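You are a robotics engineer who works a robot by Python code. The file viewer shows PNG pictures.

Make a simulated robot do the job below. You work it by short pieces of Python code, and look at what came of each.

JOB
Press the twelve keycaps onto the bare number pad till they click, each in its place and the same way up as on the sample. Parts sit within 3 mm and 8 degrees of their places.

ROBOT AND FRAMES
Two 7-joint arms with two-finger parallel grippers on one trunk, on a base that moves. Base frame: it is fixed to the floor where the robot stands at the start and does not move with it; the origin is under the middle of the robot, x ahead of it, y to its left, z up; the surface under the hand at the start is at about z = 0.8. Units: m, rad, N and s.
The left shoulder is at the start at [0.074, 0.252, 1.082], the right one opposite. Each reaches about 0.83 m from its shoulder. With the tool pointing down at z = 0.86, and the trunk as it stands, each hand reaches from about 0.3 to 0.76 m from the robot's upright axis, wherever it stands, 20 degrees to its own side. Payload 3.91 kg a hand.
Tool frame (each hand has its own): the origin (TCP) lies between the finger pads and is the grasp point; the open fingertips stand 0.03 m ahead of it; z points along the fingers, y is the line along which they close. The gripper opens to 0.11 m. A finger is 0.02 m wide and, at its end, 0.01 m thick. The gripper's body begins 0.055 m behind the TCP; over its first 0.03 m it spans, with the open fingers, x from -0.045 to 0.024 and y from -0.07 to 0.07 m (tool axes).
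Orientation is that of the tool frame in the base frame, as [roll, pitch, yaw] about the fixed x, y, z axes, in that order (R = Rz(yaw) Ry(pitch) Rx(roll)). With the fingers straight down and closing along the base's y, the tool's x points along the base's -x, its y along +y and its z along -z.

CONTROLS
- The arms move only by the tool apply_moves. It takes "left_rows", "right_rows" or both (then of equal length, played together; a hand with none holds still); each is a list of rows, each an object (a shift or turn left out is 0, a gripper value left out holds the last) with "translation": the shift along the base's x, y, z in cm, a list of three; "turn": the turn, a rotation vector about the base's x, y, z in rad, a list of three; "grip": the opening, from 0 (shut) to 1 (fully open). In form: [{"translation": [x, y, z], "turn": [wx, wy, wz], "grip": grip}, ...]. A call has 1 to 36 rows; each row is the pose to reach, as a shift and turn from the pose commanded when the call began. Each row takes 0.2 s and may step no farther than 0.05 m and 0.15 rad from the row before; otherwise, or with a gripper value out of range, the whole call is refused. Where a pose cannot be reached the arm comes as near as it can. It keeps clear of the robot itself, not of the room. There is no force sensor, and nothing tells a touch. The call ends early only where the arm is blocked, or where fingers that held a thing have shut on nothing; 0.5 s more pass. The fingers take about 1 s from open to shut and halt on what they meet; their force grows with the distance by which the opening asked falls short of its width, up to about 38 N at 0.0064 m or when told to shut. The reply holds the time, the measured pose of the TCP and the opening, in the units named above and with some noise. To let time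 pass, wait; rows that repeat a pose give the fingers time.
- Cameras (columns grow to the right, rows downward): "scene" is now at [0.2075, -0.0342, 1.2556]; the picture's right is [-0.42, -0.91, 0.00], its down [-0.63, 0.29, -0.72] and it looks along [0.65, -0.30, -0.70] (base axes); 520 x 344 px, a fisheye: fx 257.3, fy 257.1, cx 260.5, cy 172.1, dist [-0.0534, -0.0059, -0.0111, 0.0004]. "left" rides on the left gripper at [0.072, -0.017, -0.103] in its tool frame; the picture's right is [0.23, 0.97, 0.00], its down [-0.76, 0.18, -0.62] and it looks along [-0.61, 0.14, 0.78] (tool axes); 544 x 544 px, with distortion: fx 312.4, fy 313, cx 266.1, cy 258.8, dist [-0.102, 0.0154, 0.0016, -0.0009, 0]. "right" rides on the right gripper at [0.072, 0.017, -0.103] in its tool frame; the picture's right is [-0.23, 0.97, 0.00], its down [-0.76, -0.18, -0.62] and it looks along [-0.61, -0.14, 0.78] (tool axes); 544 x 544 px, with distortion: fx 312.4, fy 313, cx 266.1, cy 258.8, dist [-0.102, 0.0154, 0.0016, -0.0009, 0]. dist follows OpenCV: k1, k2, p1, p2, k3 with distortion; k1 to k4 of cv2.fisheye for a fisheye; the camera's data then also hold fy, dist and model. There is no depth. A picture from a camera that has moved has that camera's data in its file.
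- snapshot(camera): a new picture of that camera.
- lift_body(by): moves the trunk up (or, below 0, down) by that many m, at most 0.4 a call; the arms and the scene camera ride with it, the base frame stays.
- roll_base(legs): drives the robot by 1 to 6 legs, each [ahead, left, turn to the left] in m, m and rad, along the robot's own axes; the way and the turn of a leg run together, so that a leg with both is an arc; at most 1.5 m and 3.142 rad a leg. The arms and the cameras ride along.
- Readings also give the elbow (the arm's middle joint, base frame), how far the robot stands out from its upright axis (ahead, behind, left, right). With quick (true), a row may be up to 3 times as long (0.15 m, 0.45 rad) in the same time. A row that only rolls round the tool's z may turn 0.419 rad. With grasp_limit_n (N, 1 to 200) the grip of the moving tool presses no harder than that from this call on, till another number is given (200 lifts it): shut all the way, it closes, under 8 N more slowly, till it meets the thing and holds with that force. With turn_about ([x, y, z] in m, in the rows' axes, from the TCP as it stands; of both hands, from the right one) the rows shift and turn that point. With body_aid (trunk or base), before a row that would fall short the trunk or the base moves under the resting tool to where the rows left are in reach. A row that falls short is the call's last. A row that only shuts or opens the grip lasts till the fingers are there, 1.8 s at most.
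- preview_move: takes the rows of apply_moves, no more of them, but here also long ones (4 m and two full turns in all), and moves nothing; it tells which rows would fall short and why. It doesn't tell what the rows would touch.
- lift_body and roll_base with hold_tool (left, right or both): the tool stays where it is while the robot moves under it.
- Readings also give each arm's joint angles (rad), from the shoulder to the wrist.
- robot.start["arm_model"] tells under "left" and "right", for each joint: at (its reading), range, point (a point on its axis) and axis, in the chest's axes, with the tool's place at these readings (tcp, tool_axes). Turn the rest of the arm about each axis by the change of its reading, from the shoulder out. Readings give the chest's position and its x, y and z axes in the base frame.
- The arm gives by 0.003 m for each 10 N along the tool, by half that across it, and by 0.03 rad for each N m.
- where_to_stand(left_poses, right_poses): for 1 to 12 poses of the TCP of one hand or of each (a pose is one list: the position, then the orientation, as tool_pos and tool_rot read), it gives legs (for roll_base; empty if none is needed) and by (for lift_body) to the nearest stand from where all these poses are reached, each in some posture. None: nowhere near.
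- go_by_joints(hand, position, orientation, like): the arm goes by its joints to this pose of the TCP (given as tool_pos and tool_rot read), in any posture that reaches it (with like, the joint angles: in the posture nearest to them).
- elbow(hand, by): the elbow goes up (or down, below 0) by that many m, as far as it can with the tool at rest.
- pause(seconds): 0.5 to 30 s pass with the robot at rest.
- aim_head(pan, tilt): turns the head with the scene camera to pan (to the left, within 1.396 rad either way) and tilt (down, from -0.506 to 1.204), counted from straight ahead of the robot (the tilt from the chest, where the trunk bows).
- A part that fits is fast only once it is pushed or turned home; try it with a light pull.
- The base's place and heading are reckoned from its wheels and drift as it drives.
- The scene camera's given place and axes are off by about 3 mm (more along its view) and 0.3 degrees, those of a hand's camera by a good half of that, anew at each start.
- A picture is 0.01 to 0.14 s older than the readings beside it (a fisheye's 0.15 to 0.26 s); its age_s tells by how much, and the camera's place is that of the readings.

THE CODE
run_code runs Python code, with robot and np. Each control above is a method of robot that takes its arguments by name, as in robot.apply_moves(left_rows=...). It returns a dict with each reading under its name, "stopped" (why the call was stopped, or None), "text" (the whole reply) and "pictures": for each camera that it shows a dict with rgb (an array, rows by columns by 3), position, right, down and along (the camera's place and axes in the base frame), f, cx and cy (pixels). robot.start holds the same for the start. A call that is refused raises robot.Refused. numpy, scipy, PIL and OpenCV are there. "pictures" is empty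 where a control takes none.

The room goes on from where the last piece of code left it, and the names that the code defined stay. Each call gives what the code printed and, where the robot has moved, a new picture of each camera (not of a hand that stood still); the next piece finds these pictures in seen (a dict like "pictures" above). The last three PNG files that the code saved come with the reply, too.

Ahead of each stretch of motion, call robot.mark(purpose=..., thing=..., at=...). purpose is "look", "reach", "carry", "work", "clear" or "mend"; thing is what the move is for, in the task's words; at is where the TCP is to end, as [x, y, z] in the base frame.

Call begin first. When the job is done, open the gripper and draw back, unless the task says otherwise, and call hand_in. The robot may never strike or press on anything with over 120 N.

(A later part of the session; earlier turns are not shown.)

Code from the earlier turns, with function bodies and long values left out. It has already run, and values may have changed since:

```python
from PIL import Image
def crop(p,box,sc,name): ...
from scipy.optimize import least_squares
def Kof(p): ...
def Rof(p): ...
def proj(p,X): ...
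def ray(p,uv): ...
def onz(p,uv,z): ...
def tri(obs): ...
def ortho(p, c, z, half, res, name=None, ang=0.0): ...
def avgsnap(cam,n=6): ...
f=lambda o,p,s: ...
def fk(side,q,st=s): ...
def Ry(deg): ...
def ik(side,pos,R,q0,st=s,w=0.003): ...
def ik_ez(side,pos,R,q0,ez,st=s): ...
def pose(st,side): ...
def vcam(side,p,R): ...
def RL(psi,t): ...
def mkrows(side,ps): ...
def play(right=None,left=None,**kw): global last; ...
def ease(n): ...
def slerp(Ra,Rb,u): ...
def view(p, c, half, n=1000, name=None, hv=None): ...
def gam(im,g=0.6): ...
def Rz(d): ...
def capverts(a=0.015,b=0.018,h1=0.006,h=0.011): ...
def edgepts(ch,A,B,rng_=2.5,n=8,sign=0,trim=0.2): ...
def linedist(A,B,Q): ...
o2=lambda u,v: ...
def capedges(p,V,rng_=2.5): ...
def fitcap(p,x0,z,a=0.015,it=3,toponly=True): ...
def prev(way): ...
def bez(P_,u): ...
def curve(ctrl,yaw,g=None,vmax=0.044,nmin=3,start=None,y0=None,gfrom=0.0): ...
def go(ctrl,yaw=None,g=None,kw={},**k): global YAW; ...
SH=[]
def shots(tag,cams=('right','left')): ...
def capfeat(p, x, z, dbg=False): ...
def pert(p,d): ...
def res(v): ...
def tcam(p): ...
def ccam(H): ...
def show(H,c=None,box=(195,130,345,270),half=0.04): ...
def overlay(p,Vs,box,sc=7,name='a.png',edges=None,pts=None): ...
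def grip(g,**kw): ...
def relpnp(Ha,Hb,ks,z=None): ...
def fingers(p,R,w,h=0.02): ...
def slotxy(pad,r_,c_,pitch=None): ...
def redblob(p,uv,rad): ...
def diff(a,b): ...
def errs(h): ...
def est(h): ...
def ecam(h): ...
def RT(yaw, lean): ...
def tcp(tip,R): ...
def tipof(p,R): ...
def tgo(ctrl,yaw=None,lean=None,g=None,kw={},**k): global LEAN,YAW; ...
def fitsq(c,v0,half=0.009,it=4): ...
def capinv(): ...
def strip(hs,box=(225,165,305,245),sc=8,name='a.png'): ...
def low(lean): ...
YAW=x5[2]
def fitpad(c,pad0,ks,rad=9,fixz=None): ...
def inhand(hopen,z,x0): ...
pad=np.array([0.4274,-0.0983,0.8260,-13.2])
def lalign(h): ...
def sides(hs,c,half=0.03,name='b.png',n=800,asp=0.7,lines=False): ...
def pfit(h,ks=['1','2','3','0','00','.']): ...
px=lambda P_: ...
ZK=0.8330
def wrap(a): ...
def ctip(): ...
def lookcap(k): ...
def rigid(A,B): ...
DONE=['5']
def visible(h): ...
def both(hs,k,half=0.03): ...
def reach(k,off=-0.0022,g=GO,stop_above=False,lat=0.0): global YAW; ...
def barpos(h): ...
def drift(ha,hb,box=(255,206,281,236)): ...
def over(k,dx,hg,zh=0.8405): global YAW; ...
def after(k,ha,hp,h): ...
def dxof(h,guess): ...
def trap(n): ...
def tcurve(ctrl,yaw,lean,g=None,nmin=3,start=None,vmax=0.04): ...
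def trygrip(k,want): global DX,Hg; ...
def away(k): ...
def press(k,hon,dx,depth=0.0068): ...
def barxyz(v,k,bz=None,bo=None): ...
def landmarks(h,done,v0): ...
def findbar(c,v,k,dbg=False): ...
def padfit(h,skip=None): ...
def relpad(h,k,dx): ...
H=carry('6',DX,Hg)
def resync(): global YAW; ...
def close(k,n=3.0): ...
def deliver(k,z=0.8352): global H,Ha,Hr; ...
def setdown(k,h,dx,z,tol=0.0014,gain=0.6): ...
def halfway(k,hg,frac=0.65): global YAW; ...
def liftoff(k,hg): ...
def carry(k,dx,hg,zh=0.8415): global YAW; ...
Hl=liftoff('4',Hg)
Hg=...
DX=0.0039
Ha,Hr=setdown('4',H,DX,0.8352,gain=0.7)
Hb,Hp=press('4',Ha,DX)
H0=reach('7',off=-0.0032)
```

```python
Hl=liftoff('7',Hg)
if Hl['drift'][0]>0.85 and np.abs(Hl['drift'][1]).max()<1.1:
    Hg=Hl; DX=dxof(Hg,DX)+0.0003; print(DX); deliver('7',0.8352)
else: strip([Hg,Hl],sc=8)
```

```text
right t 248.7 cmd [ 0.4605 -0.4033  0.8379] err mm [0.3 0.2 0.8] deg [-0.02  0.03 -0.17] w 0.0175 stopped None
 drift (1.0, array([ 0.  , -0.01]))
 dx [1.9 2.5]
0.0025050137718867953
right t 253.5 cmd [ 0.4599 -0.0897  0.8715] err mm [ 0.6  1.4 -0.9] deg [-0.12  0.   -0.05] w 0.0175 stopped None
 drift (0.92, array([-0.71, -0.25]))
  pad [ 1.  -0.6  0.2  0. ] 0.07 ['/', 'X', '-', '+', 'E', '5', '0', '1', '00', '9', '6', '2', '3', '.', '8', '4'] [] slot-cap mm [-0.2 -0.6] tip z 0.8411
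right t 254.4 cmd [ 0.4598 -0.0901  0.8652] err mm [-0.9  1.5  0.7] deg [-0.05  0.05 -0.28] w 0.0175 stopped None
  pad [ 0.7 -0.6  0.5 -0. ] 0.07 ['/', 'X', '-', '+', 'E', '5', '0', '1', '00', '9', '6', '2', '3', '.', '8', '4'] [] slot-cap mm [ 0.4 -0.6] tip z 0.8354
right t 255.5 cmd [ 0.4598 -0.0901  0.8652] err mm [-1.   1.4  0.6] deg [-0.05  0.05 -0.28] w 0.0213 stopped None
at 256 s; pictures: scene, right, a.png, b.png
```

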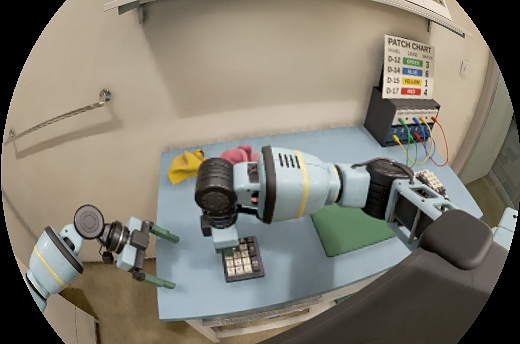

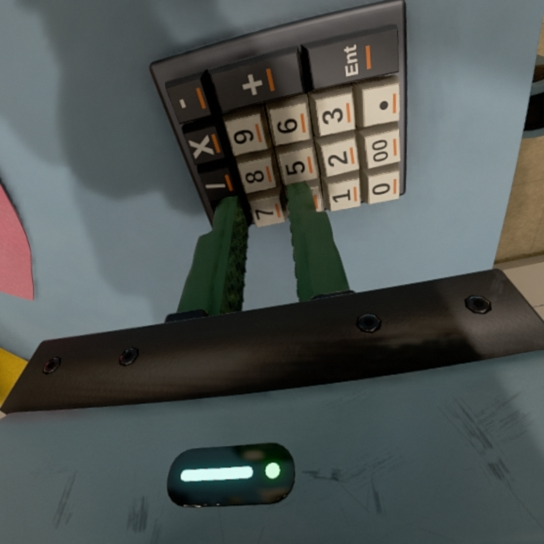

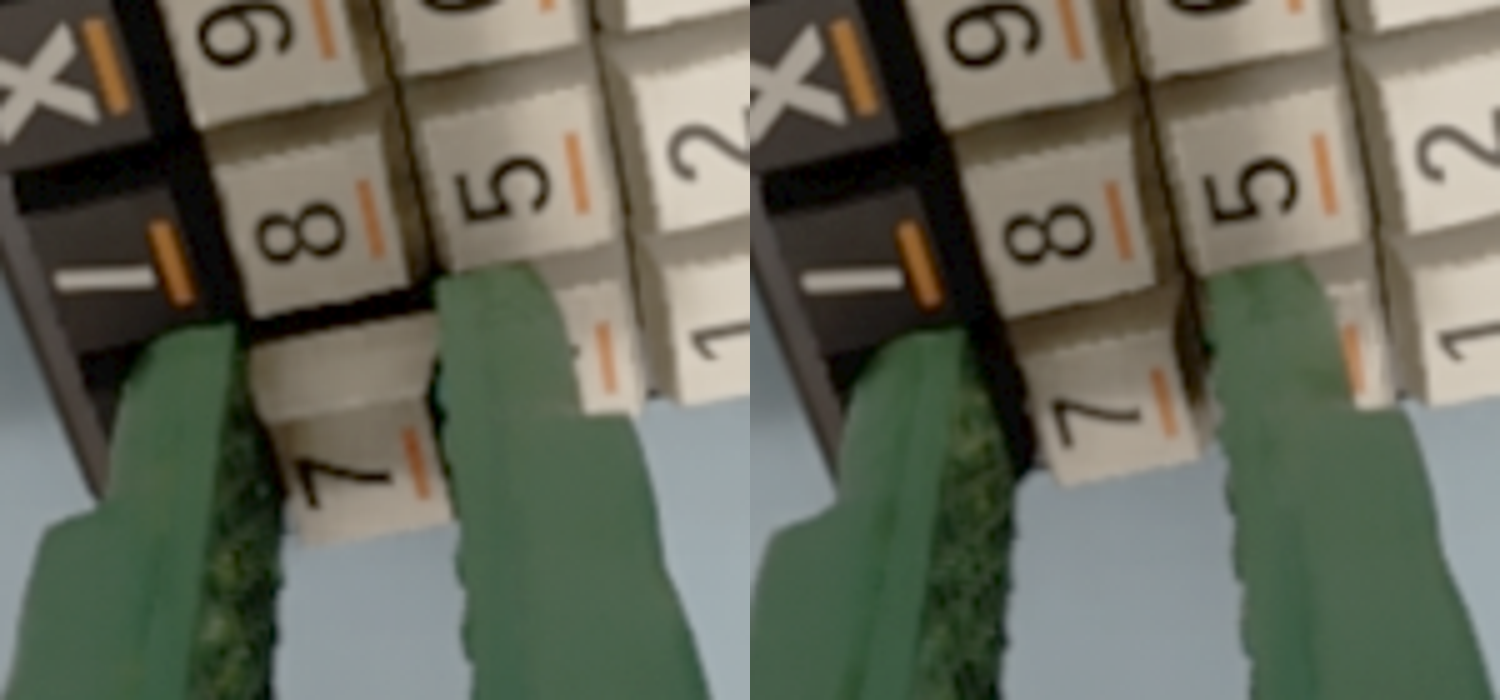

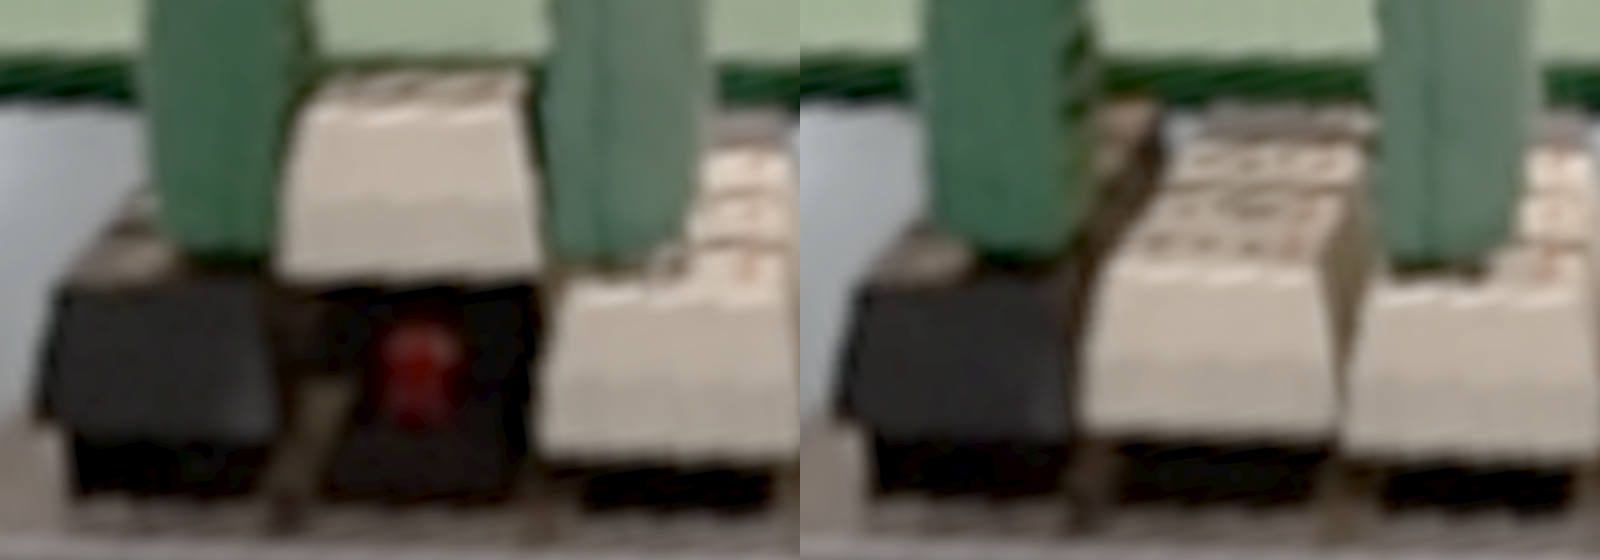

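```python
Hb,Hp=press('7',Ha,DX)
t=ctip(); R=RT(YAW,0)
robot.mark(purpose='clear',thing='keycap 7',at=[float(t[0]),float(t[1]),0.93])
rows=[(tcp(np.r_[t[:2],z],R),R,g) for z,g in ((0.8335,None),(0.842,None),(0.86,0.3),(0.882,0.65),(0.896,0.9),(0.90,1.0))]
r=play(right=rows); HF=shots('final')
after('7',Hb,Hp,HF)
c=ecam(HF); im=ortho(c,slotxy(pad,1,1)[:2]+(Rz(pad[3])@[0,-0.0095,0])[:2],ZK,0.058,0.000125,ang=np.radians(pad[3]))
Image.fromarray(gam(im)).save('a.png')
relpad(HF,'7',0)
```

```text
right t 257.1 cmd [ 0.4609 -0.0869  0.87  ] err mm [-0.4  0.9  0.9] deg [-0.11  0.05 -0.1 ] w 0.0001 stopped None
  pad [ 1.4 -1.   0.6  0. ] 0.06 ['/', 'X', '-', '+', 'E', '5', '0', '1', '00', '9', '6', '2', '3', '.', '8', '4'] [] slot-cap mm [ 0.6 -1.8] tip z 0.8407
 aim shift [0.3 1.2 0. ]
right t 258.1 cmd [ 0.4615 -0.0873  0.8562] err mm [0.7 1.9 6.7] deg [-0.16 -0.17 -0.1 ] w 0.0001 stopped None
  pad [ 0.8 -0.9  0.5  0. ] 0.07 ['/', 'X', '-', '+', 'E', '5', '0', '1', '00', '9', '6', '2', '3', '.', '8', '4'] [] slot-cap mm [-1.1 -1.3] tip z 0.8332
right t 259.6 cmd [ 0.4615 -0.0873  0.93  ] err mm [-0.6  1.   0.4] deg [-0.13 -0.06 -0.1 ] w 0.1097 stopped None
  pad [ 0.8  0.1  0.4 -0. ] 0.08 ['N', '/', 'X', '-', '+', 'E', '5', '0', '1', '00', '9', '6', '2', '3', '.', '8', '4'] [] slot-cap mm [-0.9 -0.7] tip z 0.9004
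at 260 s; pictures: scene, right, b.png, a.png
```

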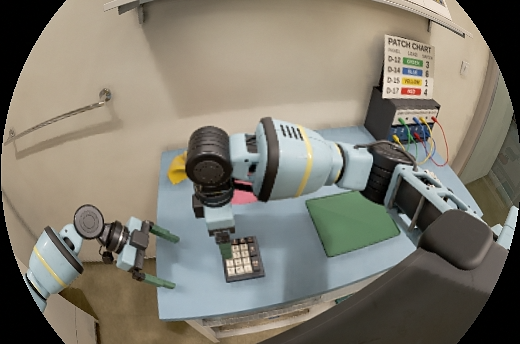

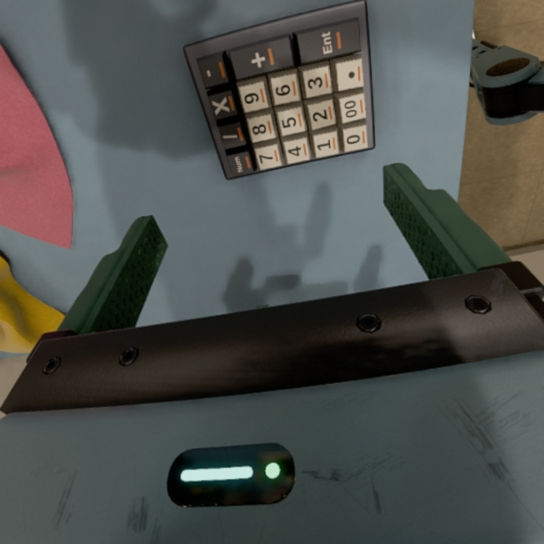

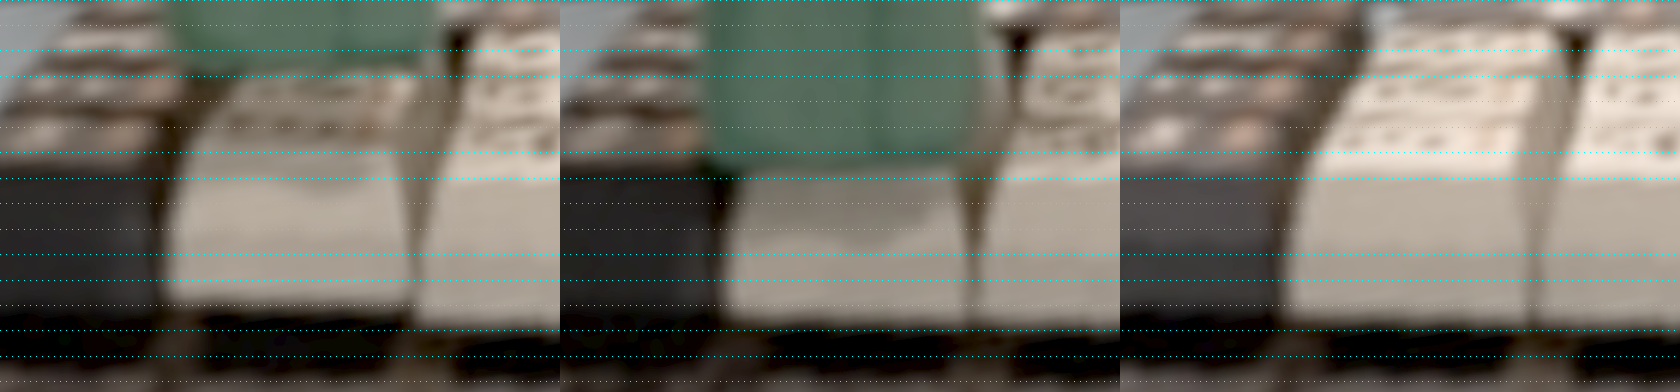

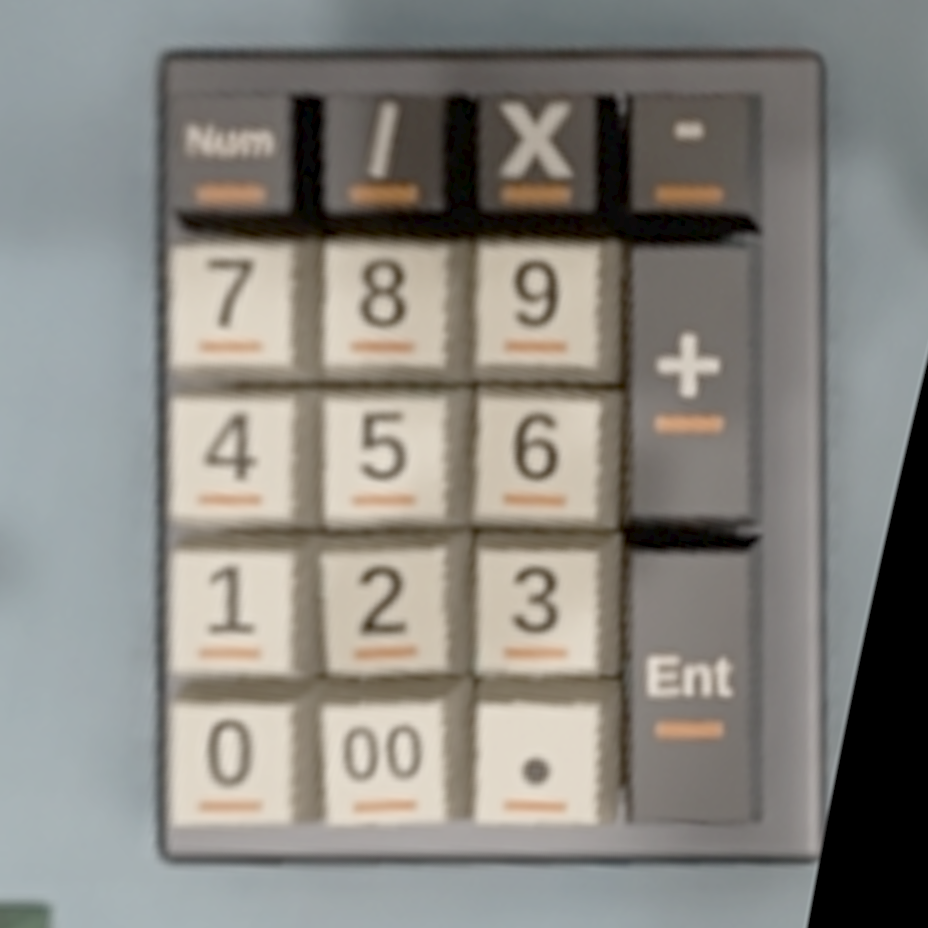

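```python
tags=[h['tag'] for h in SH]
def lastof(t): return [h for h in SH if h['tag']==t][-1]
views=[(lastof(t),ex) for t,ex in (('final',[]),('press7',['7']),('prepress7',['7']),('over7',['7']),('press4',['4','7']),('prepress4',['4','7']),('over4',['4','7']),('press8',['8','4','7']),('prepress8',['8','4','7']),('rel8',['8','4','7']))]
obs={}
D0=list(DONE)
for h,ex in views:
    DONE[:]=[k for k in D0 if k not in ex]
    c,v,B,St,e=padfit(h)
    for k,u in B.items(): obs.setdefault(k,[]).append((c,barxyz(v,k),u,h['tag']))
DONE[:]=D0
for k,L in obs.items():
    if len(L)<2: 
        c,X,u,_=L[0]; print(k,'single view resid px',(proj(c,X)-u).round(2)); continue
    o=least_squares(lambda d:np.ravel([proj(c,X+d/1000)-u for c,X,u,_ in L]),np.zeros(3),loss='cauchy',f_scale=0.4)
    print(k,len(L),'offset mm',o.x.round(2),'res',np.abs(o.fun).max().round(2))
sides([HF],slotxy(pad,1,1)+[-0.002,0,0.003],half=0.062,n=1500,asp=0.3)
```

```text
N 3 offset mm [ 0.13  0.08 -0.21] res 0.07
/ 5 offset mm [ 0.07 -0.02 -0.15] res 0.09
X 6 offset mm [-0.   -0.05  0.07] res 0.06
- 8 offset mm [-0.02 -0.    0.07] res 0.15
+ 10 offset mm [-0.04 -0.05  0.1 ] res 0.46
E 10 offset mm [-0.02  0.02  0.01] res 0.16
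5 9 offset mm [-0.   -0.04 -0.03] res 0.44
0 10 offset mm [-0.02  0.    0.01] res 0.18
1 10 offset mm [ 0.01  0.06 -0.05] res 0.14
00 10 offset mm [-0.07 -0.21  0.02] res 0.12
9 8 offset mm [ 0.06  0.07 -0.05] res 0.11
6 10 offset mm [0.04 0.18 0.05] res 0.42
2 10 offset mm [-0.08 -0.31  0.07] res 0.17
3 10 offset mm [0.01 0.07 0.02] res 0.53
. 10 offset mm [ 0.    0.11 -0.01] res 0.31
8 4 offset mm [-0.18 -0.42  1.46] res 0.06
4 4 offset mm [ 0.04  0.27 -0.86] res 0.24
7 single view resid px [0.05 0.01]
at 260 s; pictures: b.png
```

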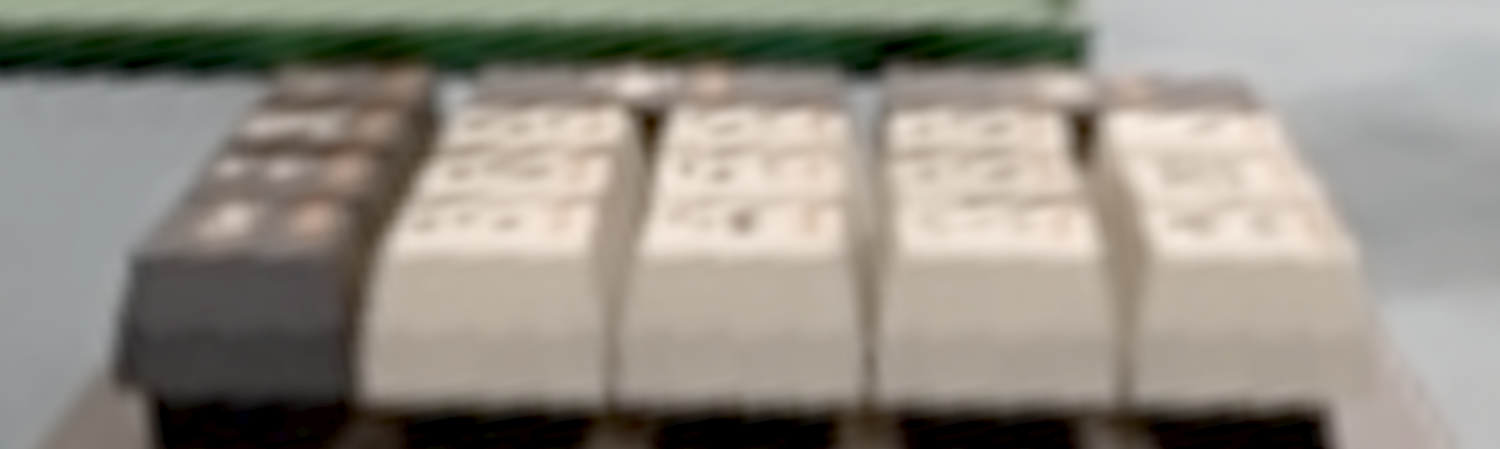

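```python
hs=[lastof('prepress8'),lastof('grip4'),lastof('grip7'),HF]
cc_=slotxy(pad,1,1)+[0.004,0,0.003]
ims=[]
for h in hs:
    im=gam(view(lalign(h),cc_,0.05,1500,hv=0.012)[0]).copy()
    for k_ in np.arange(0,im.shape[0],30): im[int(k_),::6]=(0,255,255)
    ims.append(im)
Image.fromarray(np.vstack(ims)).save('b.png')
for k in ('8','4','5','9'):
    print(k,[(t_,(proj(c,X)-u).round(2).tolist()) for c,X,u,t_ in obs[k][:4]], 'px per +1mm z',(proj(obs[k][1][0],obs[k][1][1]+[0,0,0.001])-proj(obs[k][1][0],obs[k][1][1])).round(2))
```

```text
8 [('final', [0.06, 0.1]), ('press7', [0.0, -0.34]), ('prepress7', [0.04, -0.17]), ('over7', [0.01, -0.23])] px per +1mm z [0.02 0.87]
4 [('final', [0.02, 0.03]), ('press7', [0.07, 0.11]), ('prepress7', [0.13, 0.46]), ('over7', [0.14, 0.4])] px per +1mm z [0.28 0.99]
5 [('final', [0.06, 0.51]), ('press7', [0.04, 0.11]), ('prepress7', [0.02, 0.16]), ('over7', [-0.01, -0.03])] px per +1mm z [0.27 0.83]
9 [('final', [0.08, -0.1]), ('press7', [0.03, -0.25]), ('prepress7', [0.03, -0.23]), ('over7', [0.06, -0.08])] px per +1mm z [-0.05  0.66]
at 260 s; pictures: b.png
```

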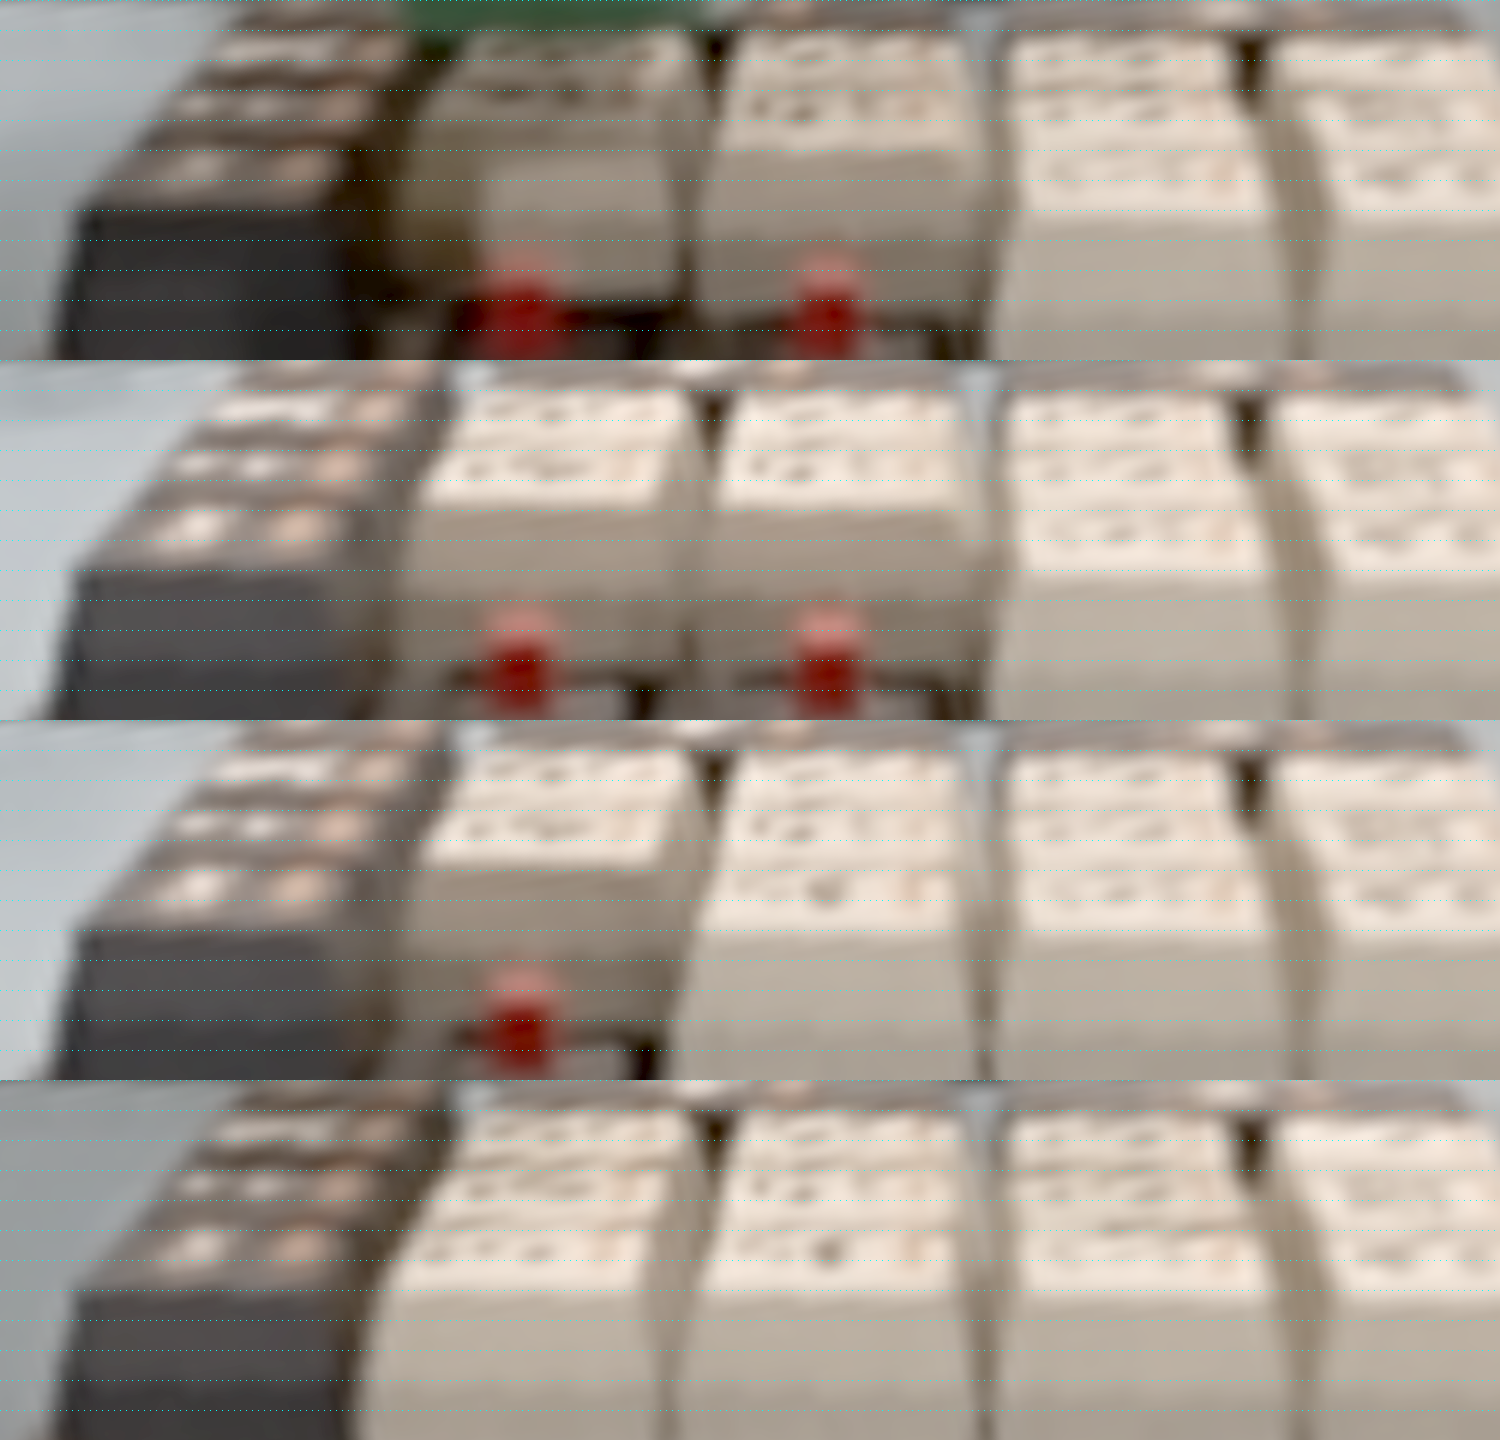

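```python
s=[0.12,0.38,0.68,0.9,1.0]
rr=[{'translation':[-2*a,-7*a,6*a]} for a in s]; lr=[{'translation':[-2*a,5*a,7*a]} for a in s]
pv=robot.preview_move(left_rows=lr,right_rows=rr)['text']; print(pv[:200])
if pv.startswith('every'):
    robot.mark(purpose='clear',thing='number pad',at=[0.4415,-0.1573,0.99])
    r=robot.apply_moves(left_rows=lr,right_rows=rr); print(r['stopped'],r['right_gripper_width'],r['left_gripper_width'])
    a=robot.start['pictures']['scene']['rgb']; b=robot.snapshot(camera='scene')['pictures']['scene']['rgb']
    Image.fromarray(np.vstack([a,b]).astype(np.uint8)).resize((1040,1376),Image.BICUBIC).save('a.png')
```

```text
every row is in reach
None 0.1097 0.1098
at 261 s; pictures: scene, right, left, a.png
```

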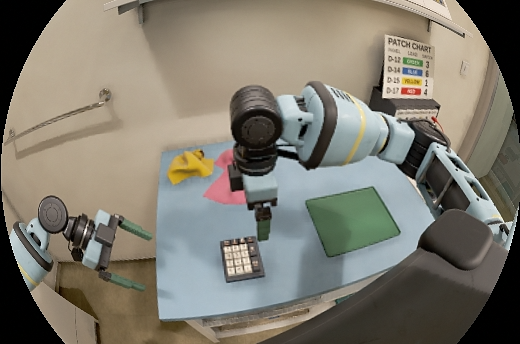

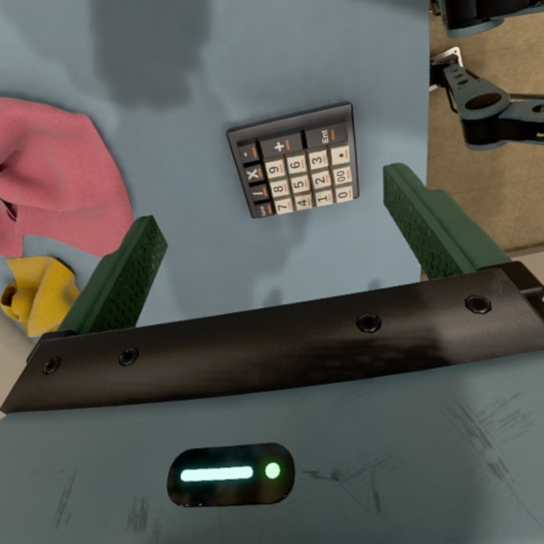

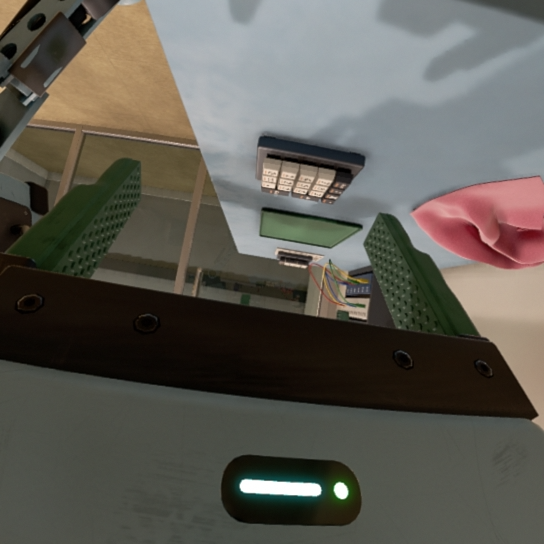

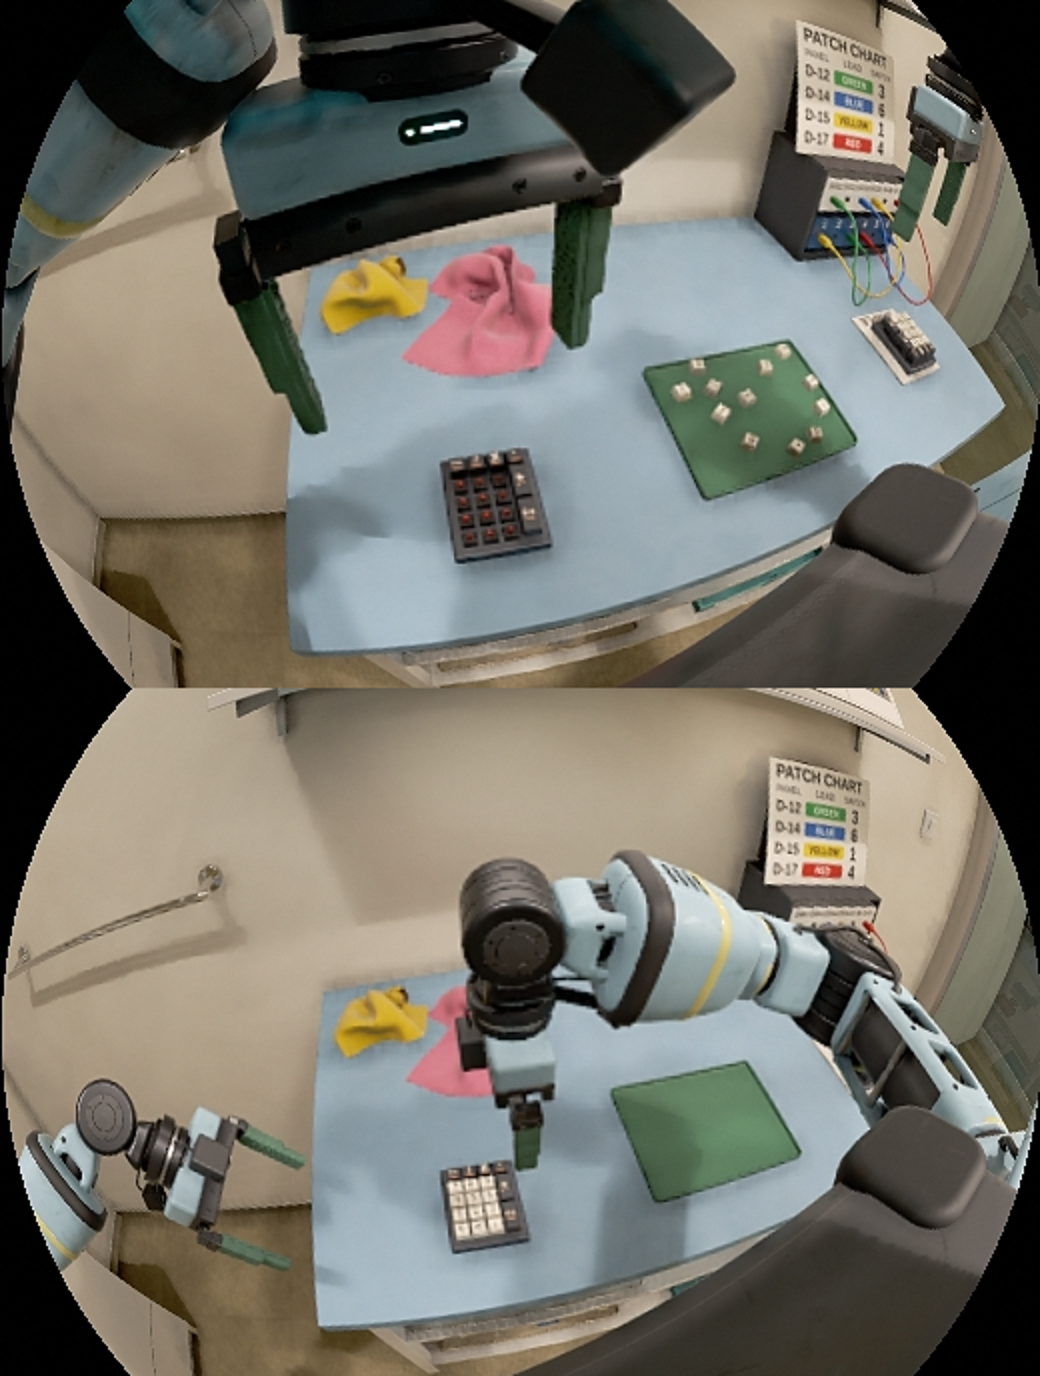

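Request:
hand_in()

```text
Handed in.
```

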